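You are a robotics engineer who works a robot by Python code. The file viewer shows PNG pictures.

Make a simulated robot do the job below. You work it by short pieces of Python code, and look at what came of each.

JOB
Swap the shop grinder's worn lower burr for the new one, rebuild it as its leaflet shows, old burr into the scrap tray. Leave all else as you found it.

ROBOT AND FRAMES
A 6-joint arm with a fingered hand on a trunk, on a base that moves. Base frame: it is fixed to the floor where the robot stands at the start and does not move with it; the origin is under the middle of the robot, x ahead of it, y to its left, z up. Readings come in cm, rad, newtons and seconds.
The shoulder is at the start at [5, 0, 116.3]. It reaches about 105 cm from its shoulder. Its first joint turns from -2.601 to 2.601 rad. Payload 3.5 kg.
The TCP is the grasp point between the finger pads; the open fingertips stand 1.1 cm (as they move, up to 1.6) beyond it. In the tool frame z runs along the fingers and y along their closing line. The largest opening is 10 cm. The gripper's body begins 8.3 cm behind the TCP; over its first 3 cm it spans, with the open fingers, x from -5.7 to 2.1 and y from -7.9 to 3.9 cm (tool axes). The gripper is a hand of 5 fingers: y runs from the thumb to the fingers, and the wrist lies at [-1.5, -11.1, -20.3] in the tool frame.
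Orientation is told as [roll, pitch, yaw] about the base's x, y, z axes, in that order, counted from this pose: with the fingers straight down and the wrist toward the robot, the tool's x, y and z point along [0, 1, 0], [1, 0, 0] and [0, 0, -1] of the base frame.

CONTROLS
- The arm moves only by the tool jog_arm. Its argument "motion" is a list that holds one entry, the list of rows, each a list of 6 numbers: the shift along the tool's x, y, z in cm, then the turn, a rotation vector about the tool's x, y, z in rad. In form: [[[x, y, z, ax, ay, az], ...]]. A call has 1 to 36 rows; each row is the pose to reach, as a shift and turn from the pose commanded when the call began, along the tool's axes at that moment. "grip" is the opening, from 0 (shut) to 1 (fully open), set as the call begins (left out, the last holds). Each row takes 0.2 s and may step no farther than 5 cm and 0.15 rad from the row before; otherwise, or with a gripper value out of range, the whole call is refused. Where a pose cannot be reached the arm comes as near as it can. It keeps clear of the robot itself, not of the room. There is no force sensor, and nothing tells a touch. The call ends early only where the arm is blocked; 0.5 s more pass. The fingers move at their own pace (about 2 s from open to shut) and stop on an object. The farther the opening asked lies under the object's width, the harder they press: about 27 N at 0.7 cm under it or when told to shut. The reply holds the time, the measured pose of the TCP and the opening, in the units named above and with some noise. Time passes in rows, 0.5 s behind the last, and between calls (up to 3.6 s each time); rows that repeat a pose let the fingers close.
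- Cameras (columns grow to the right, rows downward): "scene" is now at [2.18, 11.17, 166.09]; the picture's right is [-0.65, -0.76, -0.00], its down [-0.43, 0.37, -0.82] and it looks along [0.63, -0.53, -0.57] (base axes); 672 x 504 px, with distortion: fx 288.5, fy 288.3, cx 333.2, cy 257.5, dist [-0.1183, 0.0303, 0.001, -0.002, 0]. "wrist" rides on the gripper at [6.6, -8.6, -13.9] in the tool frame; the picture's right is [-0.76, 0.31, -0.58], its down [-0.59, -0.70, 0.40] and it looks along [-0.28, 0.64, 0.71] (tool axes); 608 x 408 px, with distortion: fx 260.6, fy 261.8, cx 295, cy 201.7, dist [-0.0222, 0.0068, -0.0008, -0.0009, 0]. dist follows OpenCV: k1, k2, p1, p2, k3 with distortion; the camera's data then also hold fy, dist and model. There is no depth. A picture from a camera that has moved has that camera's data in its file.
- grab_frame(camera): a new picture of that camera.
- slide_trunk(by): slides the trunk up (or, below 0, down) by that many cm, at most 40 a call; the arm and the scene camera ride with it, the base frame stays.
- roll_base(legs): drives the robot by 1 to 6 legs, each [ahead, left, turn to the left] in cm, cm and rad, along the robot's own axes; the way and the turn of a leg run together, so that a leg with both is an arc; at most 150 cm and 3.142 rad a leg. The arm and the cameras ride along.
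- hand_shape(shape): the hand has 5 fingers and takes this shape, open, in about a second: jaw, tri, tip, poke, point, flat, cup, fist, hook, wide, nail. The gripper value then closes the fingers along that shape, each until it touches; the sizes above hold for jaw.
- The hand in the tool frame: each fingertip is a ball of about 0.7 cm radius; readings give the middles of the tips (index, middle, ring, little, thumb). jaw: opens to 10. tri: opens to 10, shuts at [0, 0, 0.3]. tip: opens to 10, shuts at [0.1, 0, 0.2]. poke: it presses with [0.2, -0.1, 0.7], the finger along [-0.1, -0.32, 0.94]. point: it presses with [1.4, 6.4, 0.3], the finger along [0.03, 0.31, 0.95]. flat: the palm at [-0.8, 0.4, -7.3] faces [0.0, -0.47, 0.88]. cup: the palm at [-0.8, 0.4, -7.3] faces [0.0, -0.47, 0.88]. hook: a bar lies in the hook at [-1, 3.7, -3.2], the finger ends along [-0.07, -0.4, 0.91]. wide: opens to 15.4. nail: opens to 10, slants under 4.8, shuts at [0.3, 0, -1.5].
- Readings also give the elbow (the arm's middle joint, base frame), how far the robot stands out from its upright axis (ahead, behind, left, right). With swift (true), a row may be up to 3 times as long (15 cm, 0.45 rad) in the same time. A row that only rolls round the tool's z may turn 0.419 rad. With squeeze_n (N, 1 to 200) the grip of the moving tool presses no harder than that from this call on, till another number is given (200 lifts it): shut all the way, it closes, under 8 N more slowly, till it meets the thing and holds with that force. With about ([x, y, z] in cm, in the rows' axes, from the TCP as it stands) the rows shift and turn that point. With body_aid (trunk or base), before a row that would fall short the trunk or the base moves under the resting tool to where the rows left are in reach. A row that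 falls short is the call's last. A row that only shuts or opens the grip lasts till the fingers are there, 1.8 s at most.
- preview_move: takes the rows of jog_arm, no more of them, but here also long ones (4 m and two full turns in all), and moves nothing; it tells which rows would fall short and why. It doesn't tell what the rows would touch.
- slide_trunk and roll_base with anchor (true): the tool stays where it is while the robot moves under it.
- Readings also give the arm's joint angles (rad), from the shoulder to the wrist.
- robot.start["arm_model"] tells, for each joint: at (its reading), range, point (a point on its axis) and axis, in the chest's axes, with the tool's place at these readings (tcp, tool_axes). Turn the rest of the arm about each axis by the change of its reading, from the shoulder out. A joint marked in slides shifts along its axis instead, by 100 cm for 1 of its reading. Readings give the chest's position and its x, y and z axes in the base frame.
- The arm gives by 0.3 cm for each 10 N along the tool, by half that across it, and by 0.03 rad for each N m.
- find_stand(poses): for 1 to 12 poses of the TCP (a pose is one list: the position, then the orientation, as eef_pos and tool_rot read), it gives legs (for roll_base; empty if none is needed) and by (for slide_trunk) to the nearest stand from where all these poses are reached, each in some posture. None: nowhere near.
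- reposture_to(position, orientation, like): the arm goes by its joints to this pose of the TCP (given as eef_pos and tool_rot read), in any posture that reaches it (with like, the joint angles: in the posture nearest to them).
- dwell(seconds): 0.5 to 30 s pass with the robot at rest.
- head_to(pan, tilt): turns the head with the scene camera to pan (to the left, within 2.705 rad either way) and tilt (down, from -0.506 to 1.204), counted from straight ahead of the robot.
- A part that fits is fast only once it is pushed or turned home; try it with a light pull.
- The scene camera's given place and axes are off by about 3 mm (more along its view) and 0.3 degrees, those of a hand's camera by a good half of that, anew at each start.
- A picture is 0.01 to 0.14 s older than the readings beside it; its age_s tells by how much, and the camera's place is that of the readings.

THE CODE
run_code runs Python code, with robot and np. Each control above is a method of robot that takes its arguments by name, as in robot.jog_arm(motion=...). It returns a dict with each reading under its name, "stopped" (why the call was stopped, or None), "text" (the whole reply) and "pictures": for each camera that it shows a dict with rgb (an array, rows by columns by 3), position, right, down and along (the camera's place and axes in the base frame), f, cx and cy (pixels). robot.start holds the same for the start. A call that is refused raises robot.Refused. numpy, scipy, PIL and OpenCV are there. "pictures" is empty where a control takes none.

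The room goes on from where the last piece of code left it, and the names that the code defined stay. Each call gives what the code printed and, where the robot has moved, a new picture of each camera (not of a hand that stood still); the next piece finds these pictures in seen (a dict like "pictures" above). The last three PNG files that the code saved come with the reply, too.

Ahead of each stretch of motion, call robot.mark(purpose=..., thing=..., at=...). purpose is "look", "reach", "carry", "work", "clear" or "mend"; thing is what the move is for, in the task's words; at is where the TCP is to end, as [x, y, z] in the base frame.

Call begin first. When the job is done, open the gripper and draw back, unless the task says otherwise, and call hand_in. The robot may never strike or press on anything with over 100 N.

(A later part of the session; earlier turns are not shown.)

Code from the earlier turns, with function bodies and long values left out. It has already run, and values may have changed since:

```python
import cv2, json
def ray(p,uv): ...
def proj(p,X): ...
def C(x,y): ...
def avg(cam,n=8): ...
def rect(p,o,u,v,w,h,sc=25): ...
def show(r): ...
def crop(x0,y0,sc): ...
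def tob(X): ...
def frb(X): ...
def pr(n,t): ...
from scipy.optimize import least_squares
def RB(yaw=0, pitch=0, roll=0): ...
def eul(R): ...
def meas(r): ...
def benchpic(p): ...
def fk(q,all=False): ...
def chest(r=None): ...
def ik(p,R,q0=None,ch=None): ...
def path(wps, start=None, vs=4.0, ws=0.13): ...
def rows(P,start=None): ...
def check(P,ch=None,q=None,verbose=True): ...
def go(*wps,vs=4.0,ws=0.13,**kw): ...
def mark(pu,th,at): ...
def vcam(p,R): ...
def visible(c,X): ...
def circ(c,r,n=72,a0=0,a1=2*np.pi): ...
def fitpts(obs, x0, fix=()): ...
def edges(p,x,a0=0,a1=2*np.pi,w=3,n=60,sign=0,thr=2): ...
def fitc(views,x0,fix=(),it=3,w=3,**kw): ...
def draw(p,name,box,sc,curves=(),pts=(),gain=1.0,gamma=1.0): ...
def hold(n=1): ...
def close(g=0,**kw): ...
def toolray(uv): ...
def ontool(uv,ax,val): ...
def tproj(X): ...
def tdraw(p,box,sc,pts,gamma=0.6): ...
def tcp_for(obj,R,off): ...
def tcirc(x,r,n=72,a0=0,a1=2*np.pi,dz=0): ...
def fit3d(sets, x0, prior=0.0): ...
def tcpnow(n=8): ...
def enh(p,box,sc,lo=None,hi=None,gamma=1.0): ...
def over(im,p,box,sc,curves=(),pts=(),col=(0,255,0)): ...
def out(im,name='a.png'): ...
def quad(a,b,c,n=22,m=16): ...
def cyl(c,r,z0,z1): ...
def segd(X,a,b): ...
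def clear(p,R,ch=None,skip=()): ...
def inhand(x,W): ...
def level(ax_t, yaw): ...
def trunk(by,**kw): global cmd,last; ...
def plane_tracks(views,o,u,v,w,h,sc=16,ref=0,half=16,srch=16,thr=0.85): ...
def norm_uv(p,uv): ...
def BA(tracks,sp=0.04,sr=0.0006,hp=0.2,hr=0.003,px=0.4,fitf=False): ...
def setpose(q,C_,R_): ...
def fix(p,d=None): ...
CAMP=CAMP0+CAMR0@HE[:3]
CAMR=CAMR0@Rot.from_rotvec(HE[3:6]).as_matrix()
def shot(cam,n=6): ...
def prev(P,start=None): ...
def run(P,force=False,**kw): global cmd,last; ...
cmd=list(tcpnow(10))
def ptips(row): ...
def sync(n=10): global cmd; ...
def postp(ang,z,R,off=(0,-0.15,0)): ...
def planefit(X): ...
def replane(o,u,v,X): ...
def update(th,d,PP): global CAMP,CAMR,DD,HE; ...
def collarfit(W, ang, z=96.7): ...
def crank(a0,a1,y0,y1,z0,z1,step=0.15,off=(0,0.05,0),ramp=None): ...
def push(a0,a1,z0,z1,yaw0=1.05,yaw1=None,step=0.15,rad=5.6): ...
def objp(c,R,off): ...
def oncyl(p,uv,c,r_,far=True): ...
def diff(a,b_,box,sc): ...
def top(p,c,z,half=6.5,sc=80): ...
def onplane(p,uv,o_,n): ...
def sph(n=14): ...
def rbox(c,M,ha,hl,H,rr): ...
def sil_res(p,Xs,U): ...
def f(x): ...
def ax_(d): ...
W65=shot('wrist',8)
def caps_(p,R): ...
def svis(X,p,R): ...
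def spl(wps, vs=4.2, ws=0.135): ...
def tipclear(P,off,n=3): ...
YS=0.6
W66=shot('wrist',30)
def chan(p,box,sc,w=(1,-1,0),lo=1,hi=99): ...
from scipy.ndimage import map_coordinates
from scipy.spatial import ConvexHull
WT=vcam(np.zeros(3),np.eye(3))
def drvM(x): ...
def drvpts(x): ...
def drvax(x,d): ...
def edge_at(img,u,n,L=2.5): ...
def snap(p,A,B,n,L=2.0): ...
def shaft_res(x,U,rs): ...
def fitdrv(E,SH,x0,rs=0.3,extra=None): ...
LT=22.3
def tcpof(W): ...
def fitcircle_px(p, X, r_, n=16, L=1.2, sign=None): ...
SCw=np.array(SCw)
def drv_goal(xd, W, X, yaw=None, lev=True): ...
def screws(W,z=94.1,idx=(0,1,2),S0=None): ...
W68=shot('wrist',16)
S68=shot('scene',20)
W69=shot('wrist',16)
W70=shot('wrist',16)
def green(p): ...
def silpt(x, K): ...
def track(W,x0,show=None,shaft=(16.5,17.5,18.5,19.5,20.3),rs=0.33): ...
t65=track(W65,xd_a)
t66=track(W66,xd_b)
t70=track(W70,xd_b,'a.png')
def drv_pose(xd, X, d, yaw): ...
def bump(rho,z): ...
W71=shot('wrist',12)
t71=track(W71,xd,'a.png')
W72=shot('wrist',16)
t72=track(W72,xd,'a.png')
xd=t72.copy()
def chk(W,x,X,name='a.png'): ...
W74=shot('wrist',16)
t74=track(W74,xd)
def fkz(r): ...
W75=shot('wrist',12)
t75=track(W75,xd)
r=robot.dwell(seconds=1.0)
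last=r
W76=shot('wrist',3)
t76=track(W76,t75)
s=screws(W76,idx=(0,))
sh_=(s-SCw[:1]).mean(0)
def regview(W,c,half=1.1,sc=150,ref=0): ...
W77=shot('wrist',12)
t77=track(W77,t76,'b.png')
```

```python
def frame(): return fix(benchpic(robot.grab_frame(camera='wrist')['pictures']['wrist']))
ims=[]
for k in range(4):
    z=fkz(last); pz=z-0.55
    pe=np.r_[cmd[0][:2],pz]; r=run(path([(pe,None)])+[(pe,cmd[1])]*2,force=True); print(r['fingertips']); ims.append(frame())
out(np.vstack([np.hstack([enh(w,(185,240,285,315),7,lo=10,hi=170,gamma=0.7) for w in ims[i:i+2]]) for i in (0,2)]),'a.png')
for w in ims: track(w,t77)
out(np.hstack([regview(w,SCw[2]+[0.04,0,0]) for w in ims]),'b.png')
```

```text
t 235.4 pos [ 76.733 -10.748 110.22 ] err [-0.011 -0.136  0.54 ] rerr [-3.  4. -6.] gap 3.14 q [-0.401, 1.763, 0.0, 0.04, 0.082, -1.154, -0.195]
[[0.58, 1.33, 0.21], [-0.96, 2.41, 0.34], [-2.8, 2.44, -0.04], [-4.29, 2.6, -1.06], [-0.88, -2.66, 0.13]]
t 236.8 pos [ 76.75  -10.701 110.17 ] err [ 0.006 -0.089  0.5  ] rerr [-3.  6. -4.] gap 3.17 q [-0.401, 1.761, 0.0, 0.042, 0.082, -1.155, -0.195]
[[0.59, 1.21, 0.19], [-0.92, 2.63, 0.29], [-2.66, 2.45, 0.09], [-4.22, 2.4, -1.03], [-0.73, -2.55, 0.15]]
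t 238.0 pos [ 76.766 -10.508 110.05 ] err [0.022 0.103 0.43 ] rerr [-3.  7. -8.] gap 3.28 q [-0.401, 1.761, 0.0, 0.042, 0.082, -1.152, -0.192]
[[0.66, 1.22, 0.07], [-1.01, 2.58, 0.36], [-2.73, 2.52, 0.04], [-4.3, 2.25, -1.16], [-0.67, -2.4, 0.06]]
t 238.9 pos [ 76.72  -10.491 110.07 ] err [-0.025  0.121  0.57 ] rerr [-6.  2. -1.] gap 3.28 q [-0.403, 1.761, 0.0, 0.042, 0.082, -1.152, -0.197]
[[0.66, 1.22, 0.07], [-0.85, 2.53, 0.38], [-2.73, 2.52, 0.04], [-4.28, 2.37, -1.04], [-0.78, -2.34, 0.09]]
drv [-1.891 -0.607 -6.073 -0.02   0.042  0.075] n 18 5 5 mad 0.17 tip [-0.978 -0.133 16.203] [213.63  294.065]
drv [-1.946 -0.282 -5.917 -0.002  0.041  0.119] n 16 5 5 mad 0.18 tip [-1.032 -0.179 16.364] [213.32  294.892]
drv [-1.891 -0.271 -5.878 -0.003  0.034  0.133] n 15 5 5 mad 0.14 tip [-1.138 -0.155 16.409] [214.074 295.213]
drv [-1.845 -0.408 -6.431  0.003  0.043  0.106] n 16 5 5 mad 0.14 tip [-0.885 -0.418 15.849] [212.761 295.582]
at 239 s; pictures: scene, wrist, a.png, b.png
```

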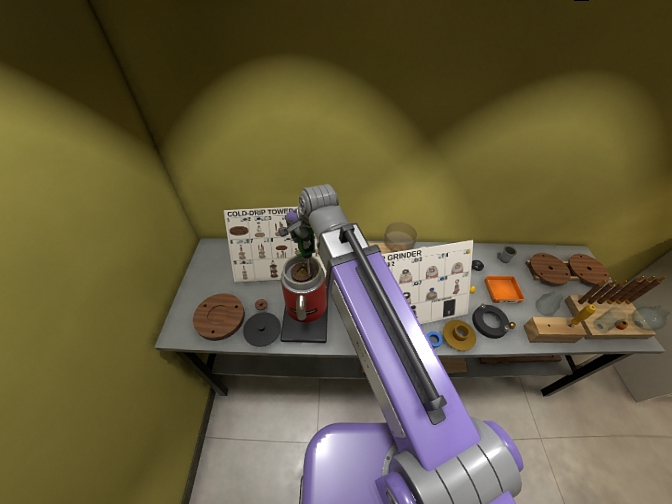

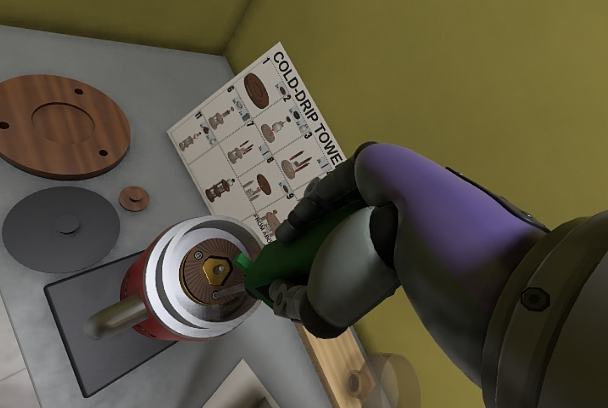

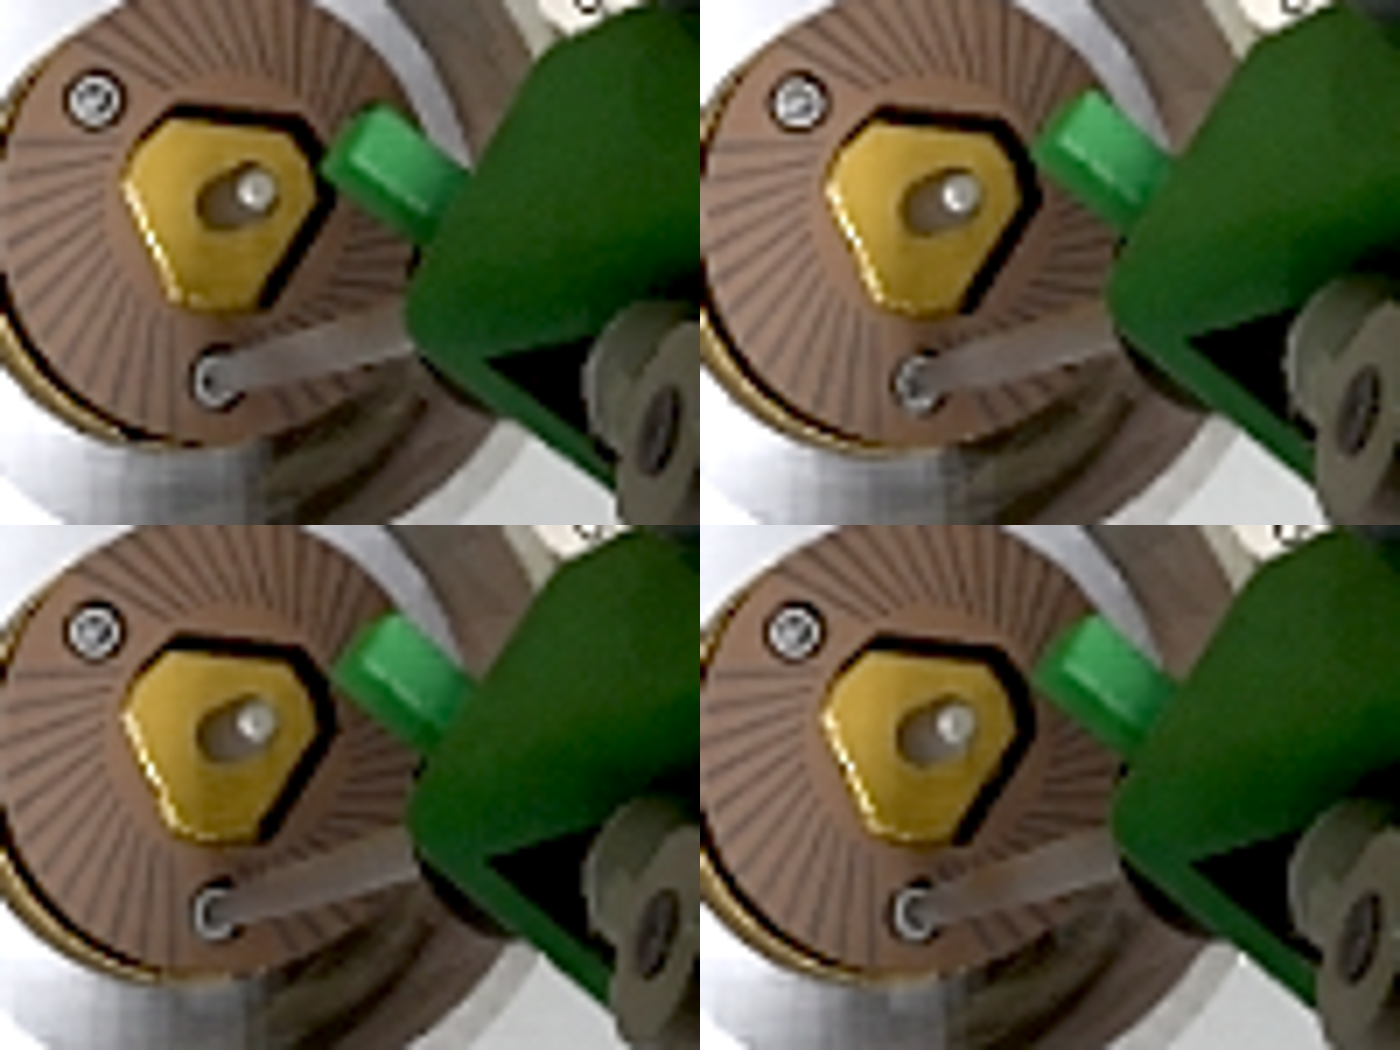

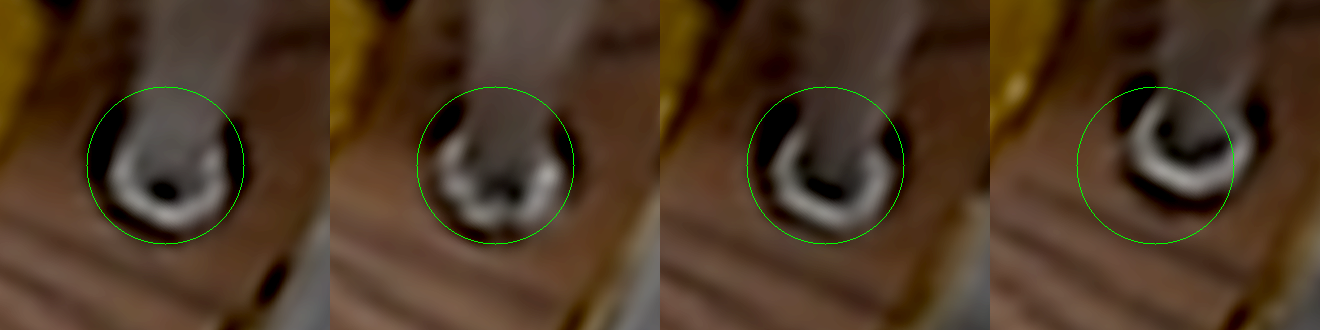

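```python
ims=[]
for k in range(2):
    z=fkz(last); pz=z-1.0
    pe=np.r_[cmd[0][:2],pz]; r=run(path([(pe,None)])+[(pe,cmd[1])],force=True); print(r['fingertips']); ims.append(frame())
ims.append(frame()); ims.append(frame())
out(np.vstack([np.hstack([enh(w,(185,240,285,315),7,lo=10,hi=170,gamma=0.7) for w in ims[i:i+2]]) for i in (0,2)]),'a.png')
for w in ims: track(w,t77)
out(np.hstack([regview(w,SCw[2]+[0.04,0,0]) for w in ims]),'b.png')
```

```text
t 243.3 pos [ 76.766 -10.436 110.31 ] err [0.021 0.176 1.24 ] rerr [ -3. -13.  -1.] gap 3.18 q [-0.405, 1.761, 0.0, 0.04, 0.08, -1.138, -0.199]
[[0.68, 1.65, 0.23], [-1.22, 2.82, 0.52], [-2.83, 2.3, -0.05], [-4.33, 1.97, -1.13], [0.16, -2.12, 0.11]]
t 244.1 pos [ 76.791 -10.522 110.42 ] err [0.047 0.09  1.11 ] rerr [ -0. -11.  -3.] gap 3.18 q [-0.401, 1.761, 0.0, 0.04, 0.082, -1.14, -0.201]
[[0.68, 1.65, 0.23], [-1.22, 2.82, 0.52], [-2.83, 2.3, -0.05], [-4.33, 1.97, -1.13], [0.16, -2.12, 0.11]]
drv [-1.265 -0.279 -6.616  0.024  0.011  0.385] n 13 5 5 mad 0.13 tip [-0.931 -0.756 15.677] [212.1   298.454]
drv [-1.335 -0.361 -6.652  0.022  0.021  0.358] n 17 5 5 mad 0.13 tip [-0.793 -0.756 15.638] [211.154 297.78 ]
drv [-1.224 -0.537 -6.697  0.004  0.012  0.365] n 17 5 5 mad 0.17 tip [-0.948 -0.574 15.602] [213.328 296.873]
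drv [-1.332 -0.249 -6.081  0.005  0.006  0.362] n 18 5 5 mad 0.21 tip [-1.181 -0.336 16.219] [214.201 296.666]
at 244 s; pictures: scene, wrist, a.png, b.png
```

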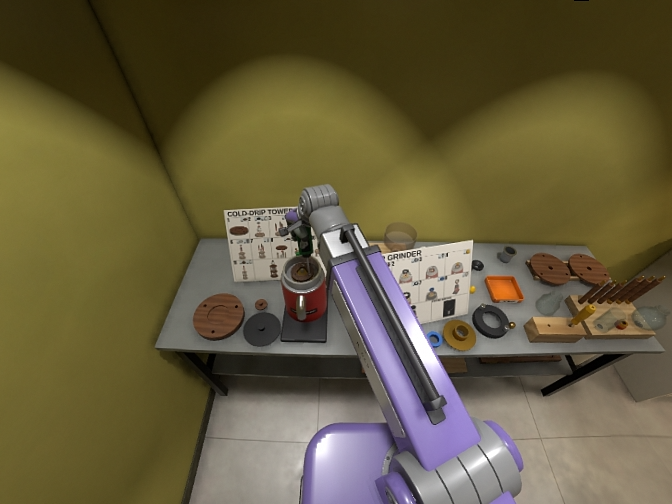

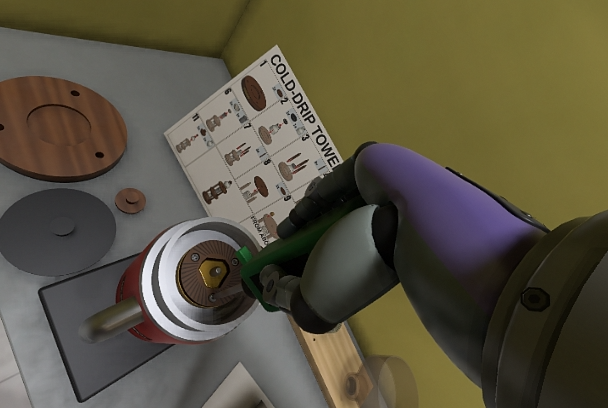

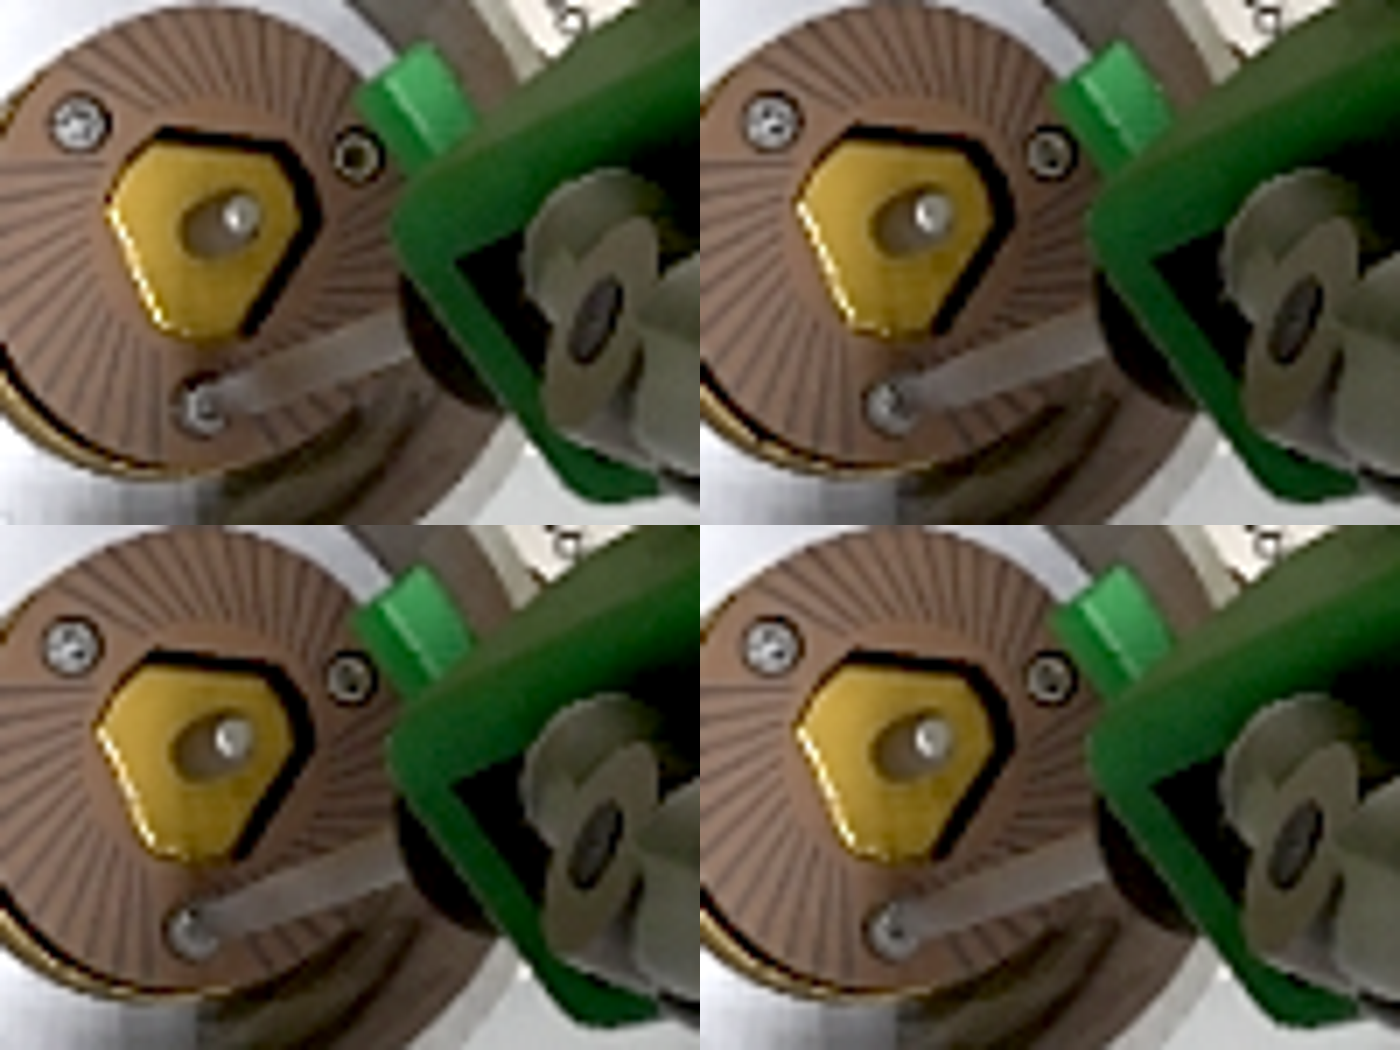

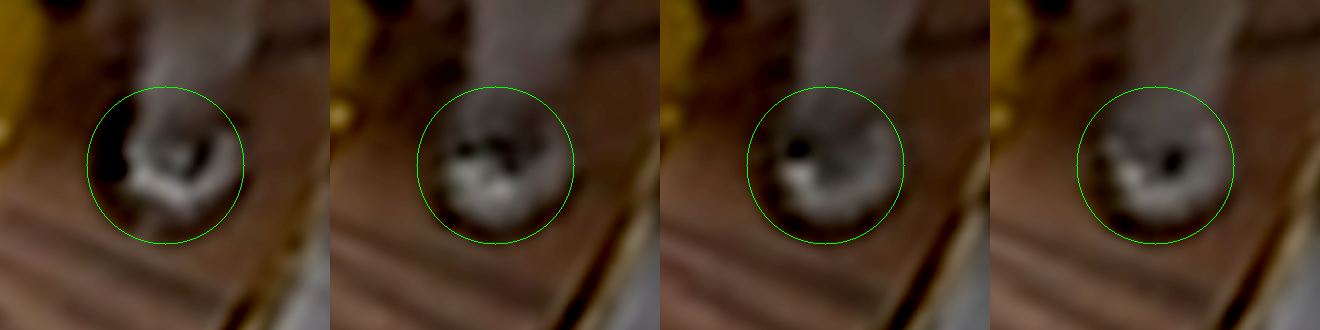

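```python
W78=shot('wrist',8); t78=track(W78,[-1.3,-0.35,-6.6,0.015,0.015,0.36],'b.png'); pt,Rt=tcpof(W78); print(pt-cmd[0],pt+Rt@drvax(t78,LT))
S78=shot('scene',10)
out(np.hstack([regview(w,SCw[2]+[0.04,0,0]) for w in (W69,ims[0],ims[3],W78)]),'a.png')
out(np.hstack([enh(S68,(290,245,325,285),18,gamma=0.7),enh(S78,(290,245,325,285),18,gamma=0.7)]),'c.png')
```

```text
drv [-0.886  1.522 -4.991  0.134 -0.111  0.469] n 12 4 5 mad 0.43 tip [-2.573 -1.904 16.98 ] [215.227 316.827]
[0.182 0.013 1.112] [ 76.835 -14.546  93.6  ]
at 254 s; pictures: b.png, a.png, c.png
```

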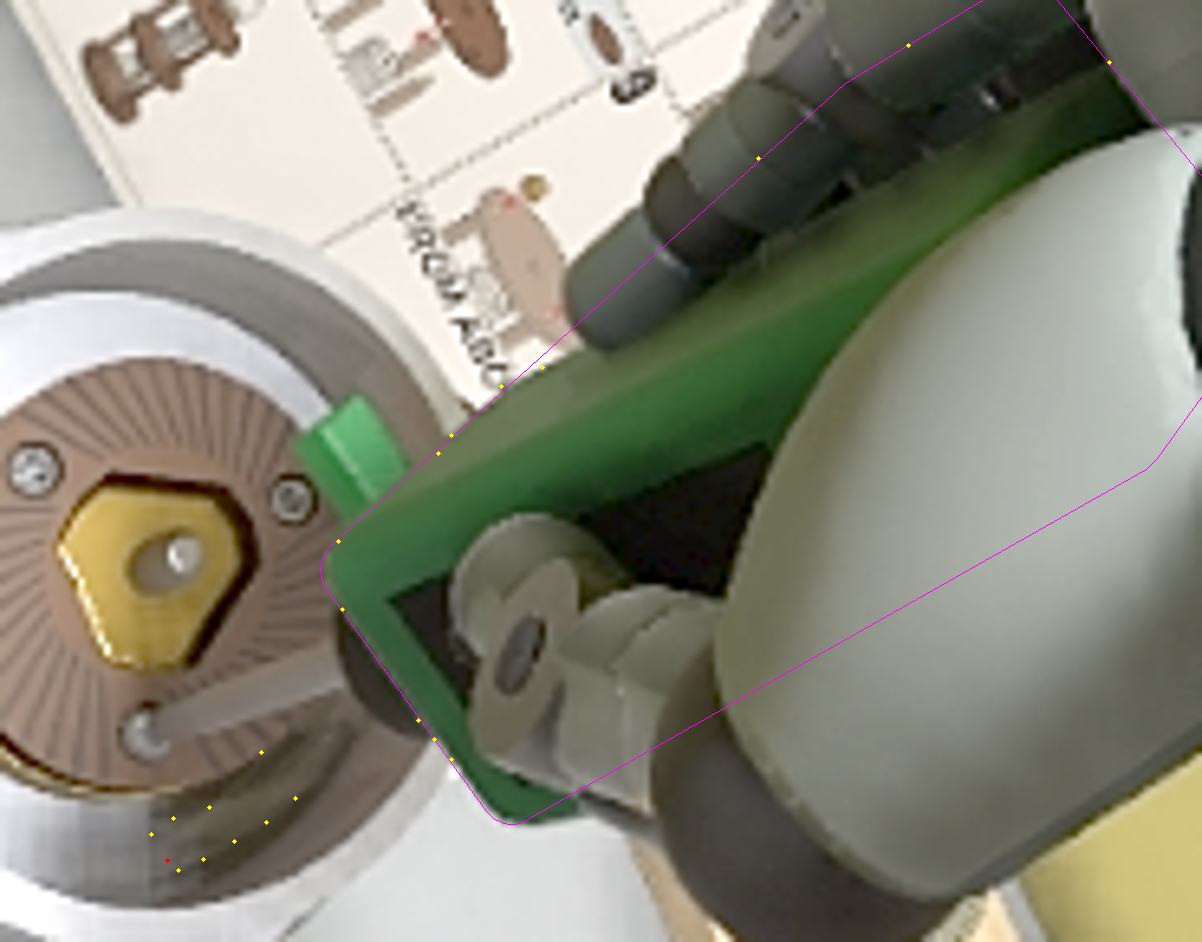

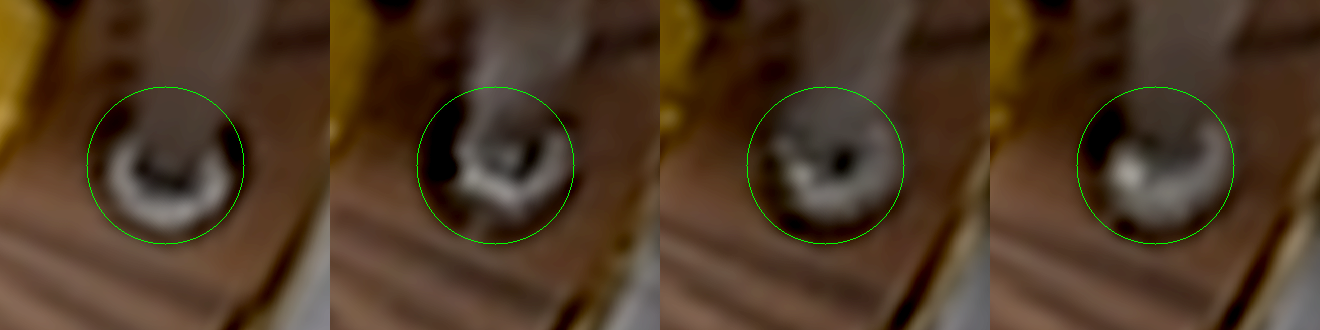

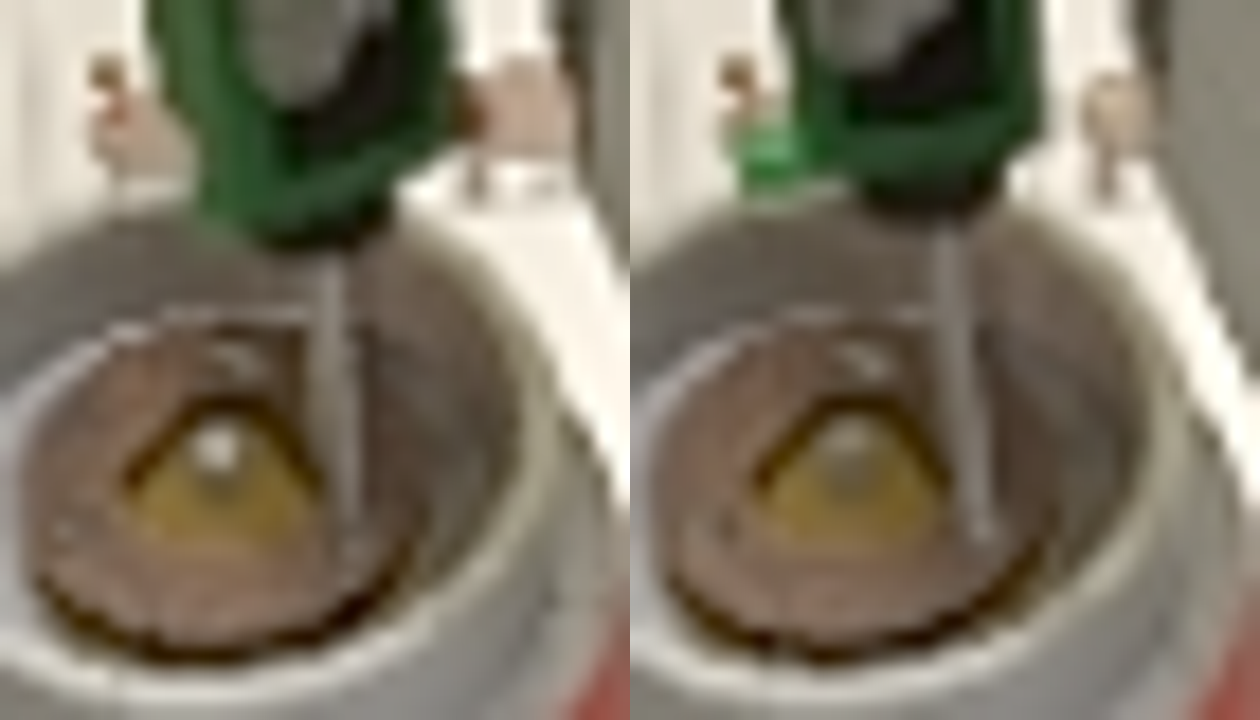

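```python
p0=cmd[0].copy(); pe=p0+[0,0,4.6]
mark('carry','first burr screw',pe)
r=go((p0+[0,0,1.3],None,0.65),(p0+[0,0,2.8],None,0.5),(pe,None,1.0)); print(r['fingertips'])
W79=shot('wrist',16); S79=shot('scene',16)
out(enh(W79,(180,185,375,330),6.5,gamma=0.6),'a.png')
out(enh(S79,(285,215,330,290),14,gamma=0.7),'b.png')
```

```text
t 255.8 pos [ 76.638 -10.567 113.91 ] err [-0.107  0.045  0.   ] rerr [-3.  2. -1.] gap 3.02 q [-0.401, 1.831, 0.0, 0.049, 0.082, -1.22, -0.194]
[[0.68, 1.65, 0.23], [-1.24, 2.96, 0.49], [-2.83, 2.42, 0.01], [-4.33, 1.97, -1.13], [0.27, -2.02, 0.12]]
at 256 s; pictures: scene, wrist, a.png, b.png
```

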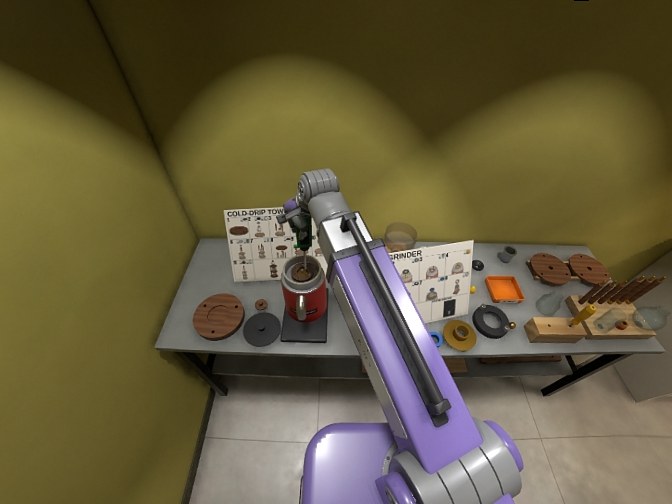

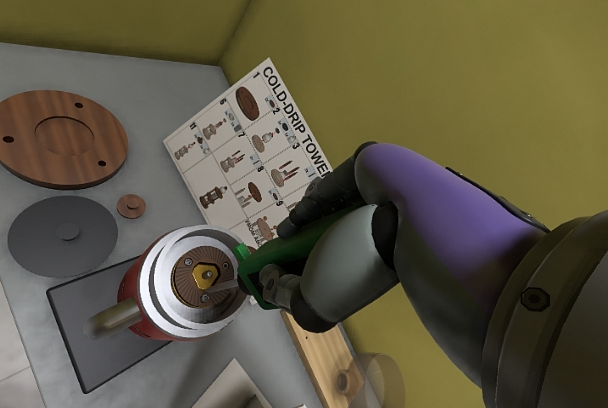

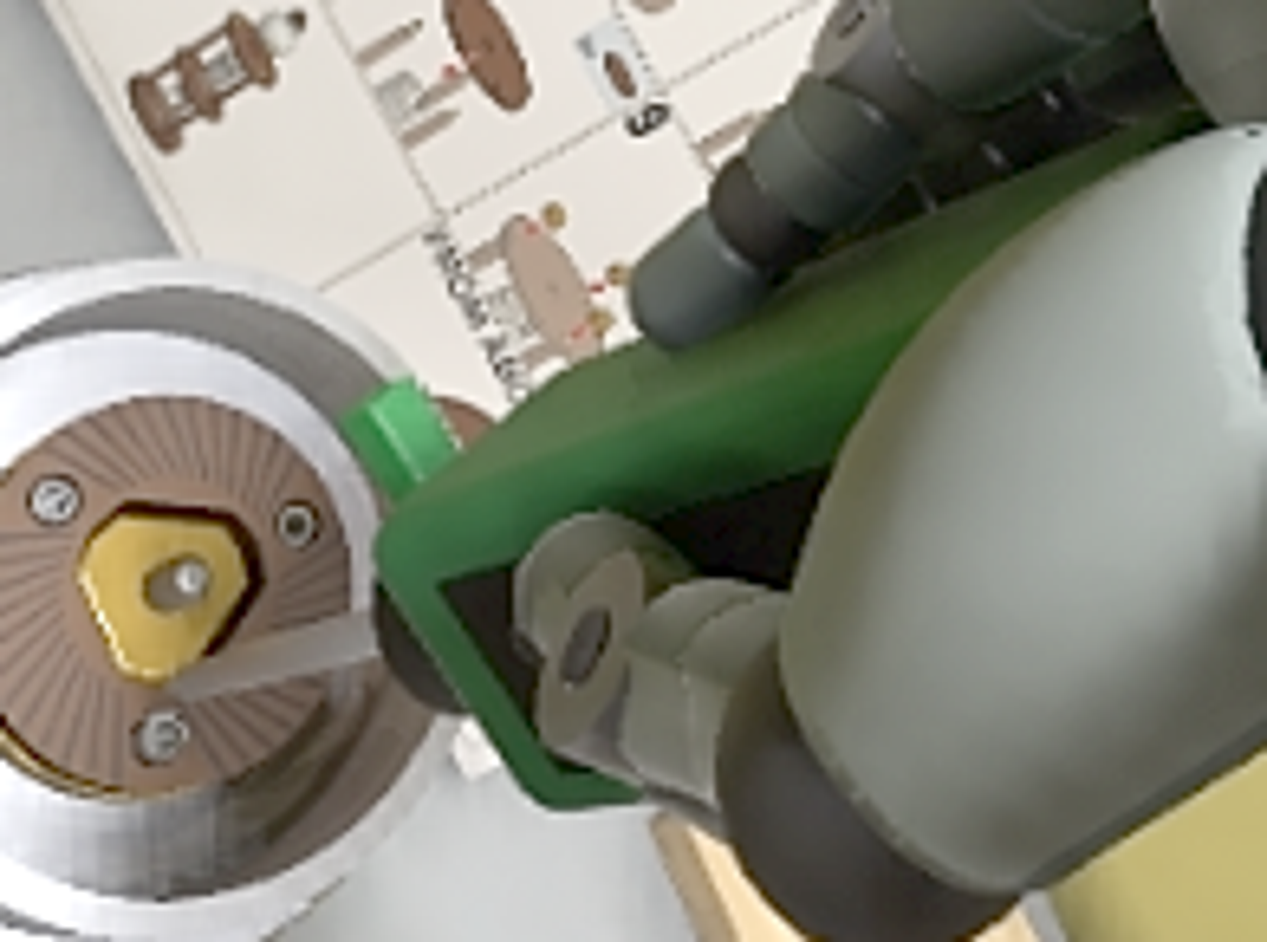

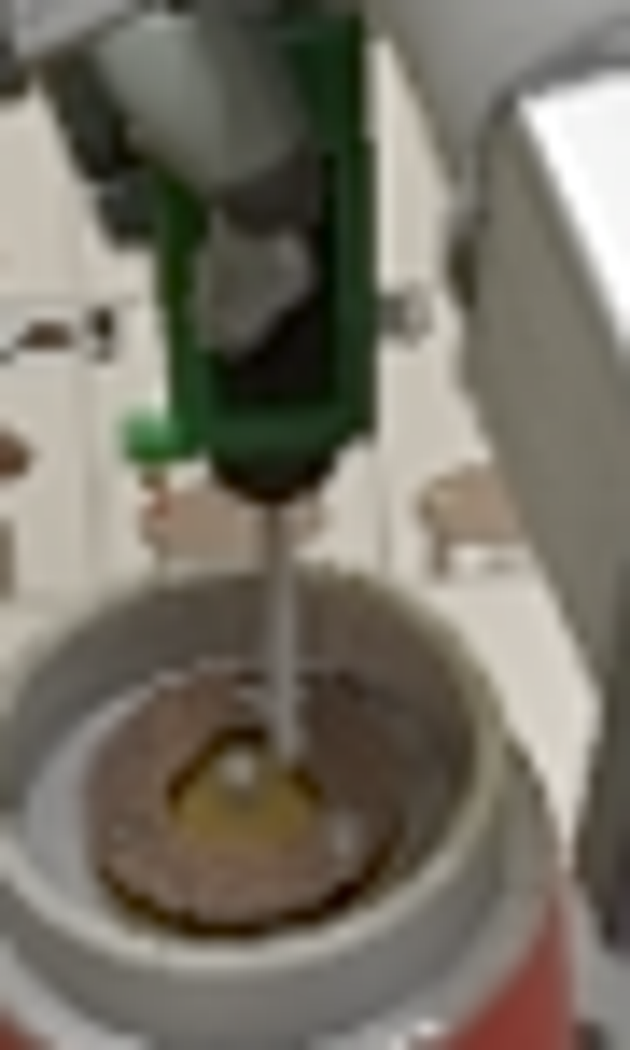

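```python
def ondrv(x,uv,y=2.0):
    o,d=ray(WT,uv); M=drvM(x); o=M.T@(o-x[:3]); d=M.T@d; return o+d*(y-o[1])/d[1]
c7=crop(190,185,6.5)
print(ondrv(t70,c7(397,684)),ondrv(t71,c7(403,697)),ondrv(t72,c7(418,705)),ondrv(t77,c7(403,678)))
print(ondrv(t70,c7(470,668)),ondrv(t70,c7(470,742)),ondrv(t70,c7(740,608)),ondrv(t77,c7(750,575)),ondrv(t77,c7(505,770)))
out(enh(W79,(225,245,320,315),13,gamma=0.6),'a.png')
```

```text
[ 1.057  2.    -9.42 ] [ 1.17   2.    -9.414] [ 0.961  2.    -9.562] [ 1.344  2.    -9.186]
[ 1.039  2.    -7.903] [-0.104  2.    -9.528] [ 0.992  2.    -3.534] [ 1.469  2.    -3.047] [-0.356  2.    -9.555]
at 256 s; pictures: a.png
```

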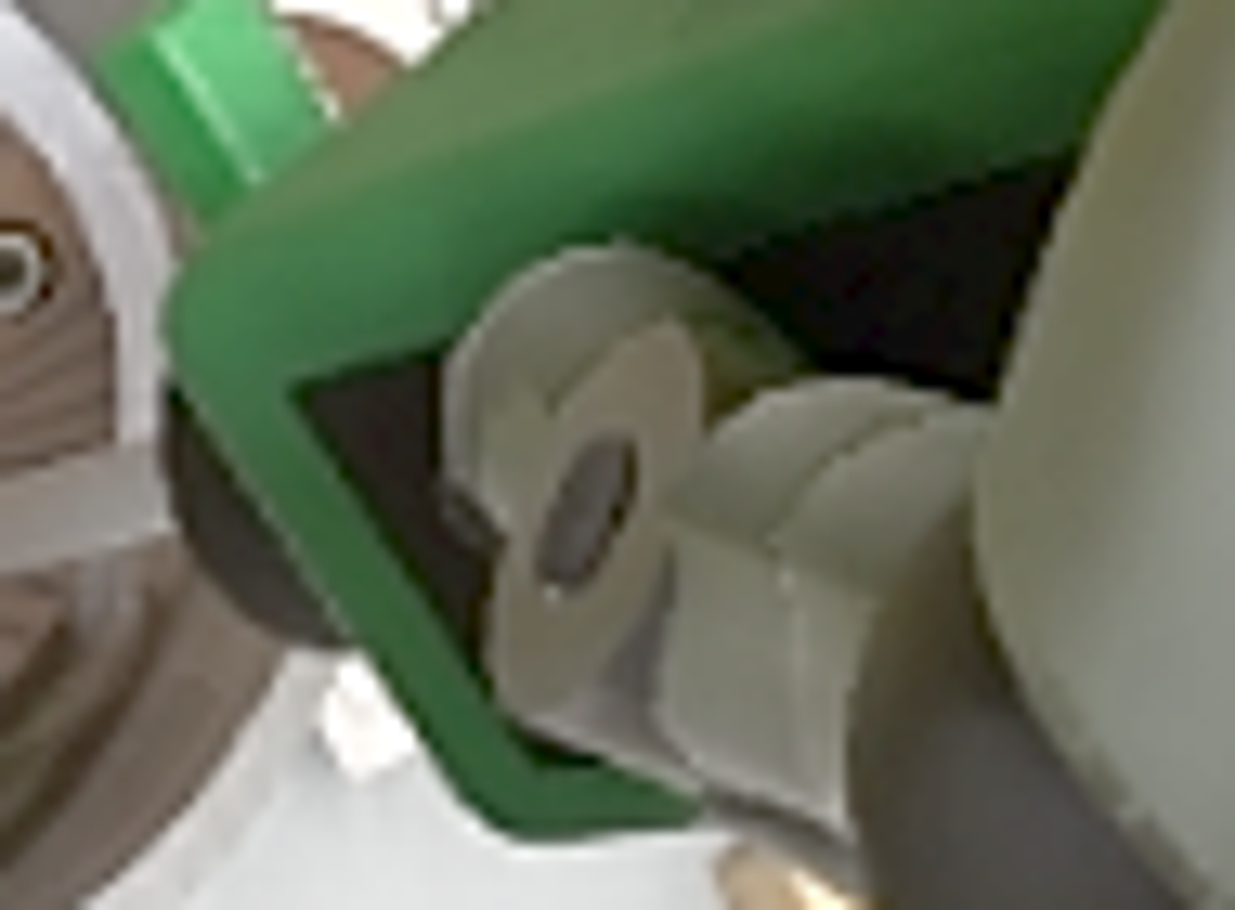

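```python
PAN=np.array([1.2,-9.5,2.0])
def prof(img,u_,n,s,wd=1.2):
    t=np.array([-n[1],n[0]]); Q=u_+s[:,None,None]*n+np.linspace(-wd,wd,5)[None,:,None]*t
    if img.ndim==2: return map_coordinates(img,[Q[...,1],Q[...,0]],order=1).mean(1)
    return np.stack([map_coordinates(img[...,ch],[Q[...,1],Q[...,0]],order=3,prefilter=False).mean(1) for ch in range(3)],1)
KS2=[np.array([1.87,-1.87,-z]) for z in (8.4,9.0,9.6)]+[np.array([1.87,y,-10.56]) for y in (-1.4,-1.0,1.0,1.3)]+[np.array([x_,1.87,-10.56]) for x_ in (1.3,0.8,0.3,-0.3,-0.8,-1.2)]+[np.array([-1.87,1.87,-z]) for z in (9.7,9.3)]+[np.array([1.87,-1.87,-z]) for z in (1.5,2.5,3.5,4.5,7.6)]
def panfe(PAN):
    pw,pz,py=PAN
    return [(np.array([pw,py,z]),np.array([0,0,1.]),np.array([-1.,0,0])) for z in (-9.1,-8.7,-8.3,-5.6,-5.0,-4.4,-3.8)]+[(np.array([x_,py,pz]),np.array([1.,0,0]),np.array([0,0,1.])) for x_ in (0.8,0.4,0,-0.4,-0.8)]+[(np.array([-pw,py,-9.2]),np.array([0,0,1.]),np.array([1.,0,0]))]
def D2T(x,K): return np.array(x[:3])+drvM(x)@K
def lineres(x,K,t,u_):
    a=tproj(D2T(x,K)); d=tproj(D2T(x,K+0.2*t))-a; d/=np.linalg.norm(d); return (u_-a)@np.array([-d[1],d[0]])
def feats(W,x,L,fine,shaft=(16.5,17.5,18.5,19.5,20.3),rs=0.33):
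    from scipy.ndimage import spline_filter
    if '_c' not in W:
        a=W['rgb'].astype(float); W['_c']=np.stack([spline_filter(a[...,c]) for c in range(3)],2); W['_g']=green(W)
    G=W['_g'];C=W['_c']
    def find(u_,n,dark=False):
        s=np.arange(-L,L+.01,0.1); v=prof(G,u_,n,s)
        vi=prof(G,u_,n,s-1.6); vo=prof(G,u_,n,s+1.6); sc=vi-vo; i=np.argmax(sc)
        if vi[i]<0.12 or vo[i]>0.55*vi[i] or i in(0,len(s)-1): return None
        e=u_+s[i]*n
        if dark and prof(C,e,n,np.array([1.8]))[0].mean()>0.75*prof(C,e,n,np.array([-1.8]))[0].mean(): return None
        if fine:
            s=np.arange(-1.3,1.31,0.1); g=np.linalg.norm(np.gradient(prof(C,e,n,s),axis=0),axis=1); i=np.argmax(g)
            if i in(0,len(s)-1): return None
            e=e+s[i]*n
        return e
    E=[];Pn=[];SH=[]
    uv=proj(WT,drvpts(x)); h=ConvexHull(uv).equations
    for K in KS2:
        u_=tproj(D2T(x,K)); d=h[:,:2]@u_+h[:,2]; i=np.argmax(d); e=find(u_-d[i]*h[i,:2],h[i,:2])
        if e is not None: E.append(e)
    for j,(K,t,inn) in enumerate(panfe(PAN)):
        a=tproj(D2T(x,K)); d=tproj(D2T(x,K+0.2*t))-a; d/=np.linalg.norm(d); n=np.array([-d[1],d[0]])
        if (tproj(D2T(x,K+0.2*inn))-a)@n<0: n=-n
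        e=find(a,n,True)
        if e is not None: Pn.append((j,e))
    if fine:
        # both shaft edges together, on profiles averaged along the shaft
        for d in shaft:
            c=tproj(drvax(x,d)); t=tproj(drvax(x,d+.2))-c; t/=np.linalg.norm(t); n=np.array([-t[1],t[0]]); w=rs*261/((drvax(x,d)-CAMP)@CAMR[:,2])*1.06
            s=np.arange(-2.5,2.51,0.1); g=[np.linalg.norm(np.gradient(prof(C,c+sg*w*n,n,s,2.0),axis=0),axis=1) for sg in(1,-1)]
            i=np.argmax(np.sqrt(g[0]*g[1]))
            if 0<i<len(s)-1:
                for sg,gg in zip((1,-1),g):
                    lo=max(0,i-6); k=lo+np.argmax(gg[lo:i+7]); SH.append(c+(sg*w+s[k])*n)
    return E,Pn,SH
def resid(y,F_,pan):
    E,Pn,SH=F_; pf=panfe(pan)
    return np.r_[sil_res(WT,drvpts(y),E),[lineres(y,pf[j][0],pf[j][1],e) for j,e in Pn],shaft_res(y,SH,0.33)]
def track2(W,x0,show=None,ztop=None,quiet=False):
    x=np.array(x0[:6],float); z0=x[2] if ztop is None else ztop
    for it,(L,fine) in enumerate(((6,0),(4,0),(2.5,1),(2,1),(2,1))):
        F_=feats(W,x,L,fine); xp=x.copy()
        o=least_squares(lambda y:np.r_[resid(y,F_,PAN),(y-xp)*[.5,.5,.5,8,8,1],(y[2]-z0)*1.0],x,loss='soft_l1',f_scale=0.3); x=o.x
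    if not quiet: print('drv',x,'n',[len(a) for a in F_],'mad',np.median(abs(o.fun[:-7])).round(2),'tip',drvax(x,LT),tproj(drvax(x,LT)))
    if show:
        bx=(190,185,375,330); im=enh(W,bx,6.5,gamma=0.6); T=lambda u_:tuple(((np.array(u_)+.5-bx[:2])*6.5).astype(int))
        uv=proj(WT,drvpts(x)); h=ConvexHull(uv); cv2.polylines(im,[((uv[h.vertices]+.5-bx[:2])*6.5).astype(np.int32)],True,(255,0,255),1)
        for u_ in F_[0]+[e for j,e in F_[1]]+F_[2]: cv2.circle(im,T(u_),2,(255,255,0),-1)
        cv2.circle(im,T(tproj(drvax(x,LT))),2,(255,0,0),-1); out(im,show)
    W['_F']=F_; return x
Ws=[W65,W66,W70,W71,W72,W74,W79,W78]; X0=[t65,t66,t70,t71,t72,t74,np.array([-1.3,-0.3,-6.5,-0.0,0.05,0.42]),np.array([-1.3,-0.35,-6.6,0.015,0.015,0.36])]
for rep in range(2):
    X0=[track2(w,x,quiet=rep==0) for w,x in zip(Ws,X0)]
    o=least_squares(lambda v:np.concatenate([resid(v[3+6*i:9+6*i],w['_F'],v[:3]) for i,w in enumerate(Ws)]),np.r_[PAN,np.concatenate(X0)],loss='soft_l1',f_scale=0.3)
    PAN=o.x[:3]; print(PAN); X0=list(o.x[3:].reshape(-1,6))
t79=track2(W79,X0[6],'a.png')
```

```text
[ 1.317 -9.315  2.065]
drv [-0.938 -0.627 -5.73  -0.02  -0.004  0.063] n [15, 5, 10] mad 0.08 tip [-1.05  -0.193 16.566] [212.759 295.337]
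drv [-1.208 -0.701 -5.841 -0.021  0.031  0.095] n [16, 7, 10] mad 0.1 tip [-0.535 -0.196 16.444] [209.241 292.946]
drv [-1.7   -0.6   -5.941 -0.02   0.053  0.018] n [12, 6, 10] mad 0.1 tip [-0.53  -0.141 16.324] [209.829 292.306]
drv [-1.858 -0.622 -5.931 -0.028  0.068 -0.028] n [16, 5, 10] mad 0.1 tip [-0.338 -0.028 16.309] [208.932 290.498]
drv [-1.764 -0.595 -5.928 -0.03   0.036 -0.051] n [14, 5, 10] mad 0.1 tip [-0.94   0.042 16.348] [213.674 292.643]
drv [-1.754 -0.608 -5.985 -0.029  0.037 -0.047] n [14, 6, 10] mad 0.1 tip [-0.904  0.01  16.29 ] [213.443 292.67 ]
drv [-1.906 -0.207 -5.949  0.023  0.091  0.376] n [17, 8, 10] mad 0.1 tip [ 0.162 -0.338 16.254] [203.804 290.751]
drv [-1.846  0.182 -5.859  0.055  0.04   0.394] n [15, 8, 10] mad 0.17 tip [-0.731 -0.827 16.391] [207.98  299.025]
[ 1.328 -9.304  2.066]
drv [-1.894 -0.222 -5.919  0.02   0.089  0.374] n [17, 8, 10] mad 0.12 tip [ 0.12  -0.292 16.289] [204.253 290.603]
at 256 s; pictures: a.png
```

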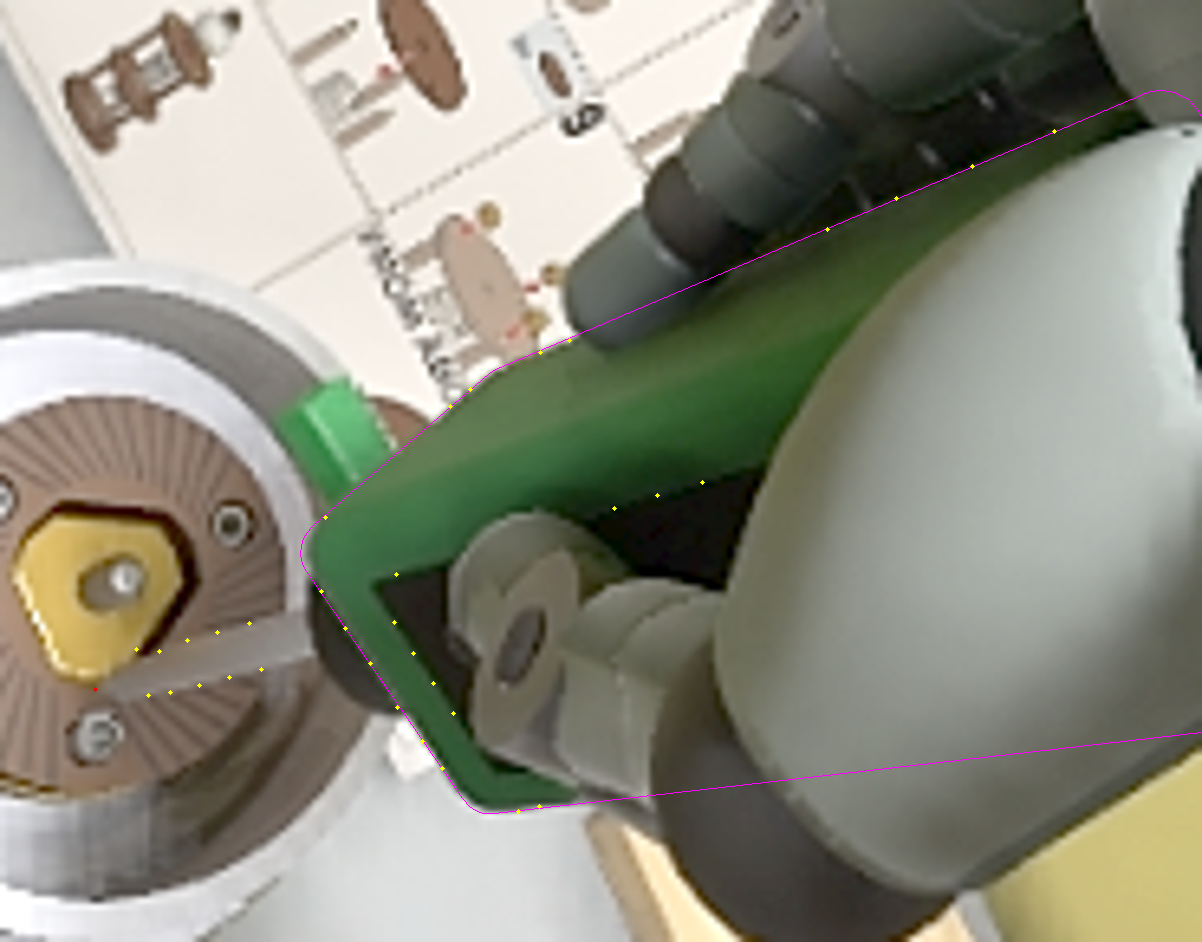

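```python
xd=t79.copy()
s=screws(W79,idx=(0,1)); print(s-SCw[:2])
g=drv_goal(xd,W79,s[0]+[0,0,0.8],yaw=YS); g1=drv_goal(xd,W79,s[0]+[-0.2,-0.6,2.6],yaw=YS)
mark('reach','second burr screw',g[0])
r=run(spl([g1,g],vs=2.2)); print(r['fingertips'])
W80=shot('wrist',16); t80=track2(W80,xd,'b.png')
s=screws(W80,idx=(0,)); tw=chk(W80,t80,s[0]); print(s-SCw[0])
```

```text
[[ 0.039 -0.065  0.   ]
 [ 0.016 -0.085  0.   ]]
t 256.9 pos [ 76.344  -6.232 111.13 ] err [-0.181  0.058  0.092] rerr [ 1.  3. -5.] gap 3.01 q [-0.499, 1.772, 0.0, 0.049, -0.019, -1.112, -0.106]
[[0.68, 1.65, 0.23], [-1.24, 2.96, 0.49], [-2.83, 2.42, 0.01], [-4.33, 1.97, -1.13], [0.27, -2.02, 0.12]]
drv [-2.03  -0.055 -5.829  0.038  0.099  0.373] n [15, 11, 10] mad 0.17 tip [ 0.286 -0.468 16.347] [201.945 291.405]
tip-target [-0.426  0.186  0.757] axis [ 0.023 -0.008] pt-cmd [-0.194 -0.012  0.134]
[[-0.041 -0.133  0.   ]]
at 257 s; pictures: scene, wrist, b.png, a.png
```

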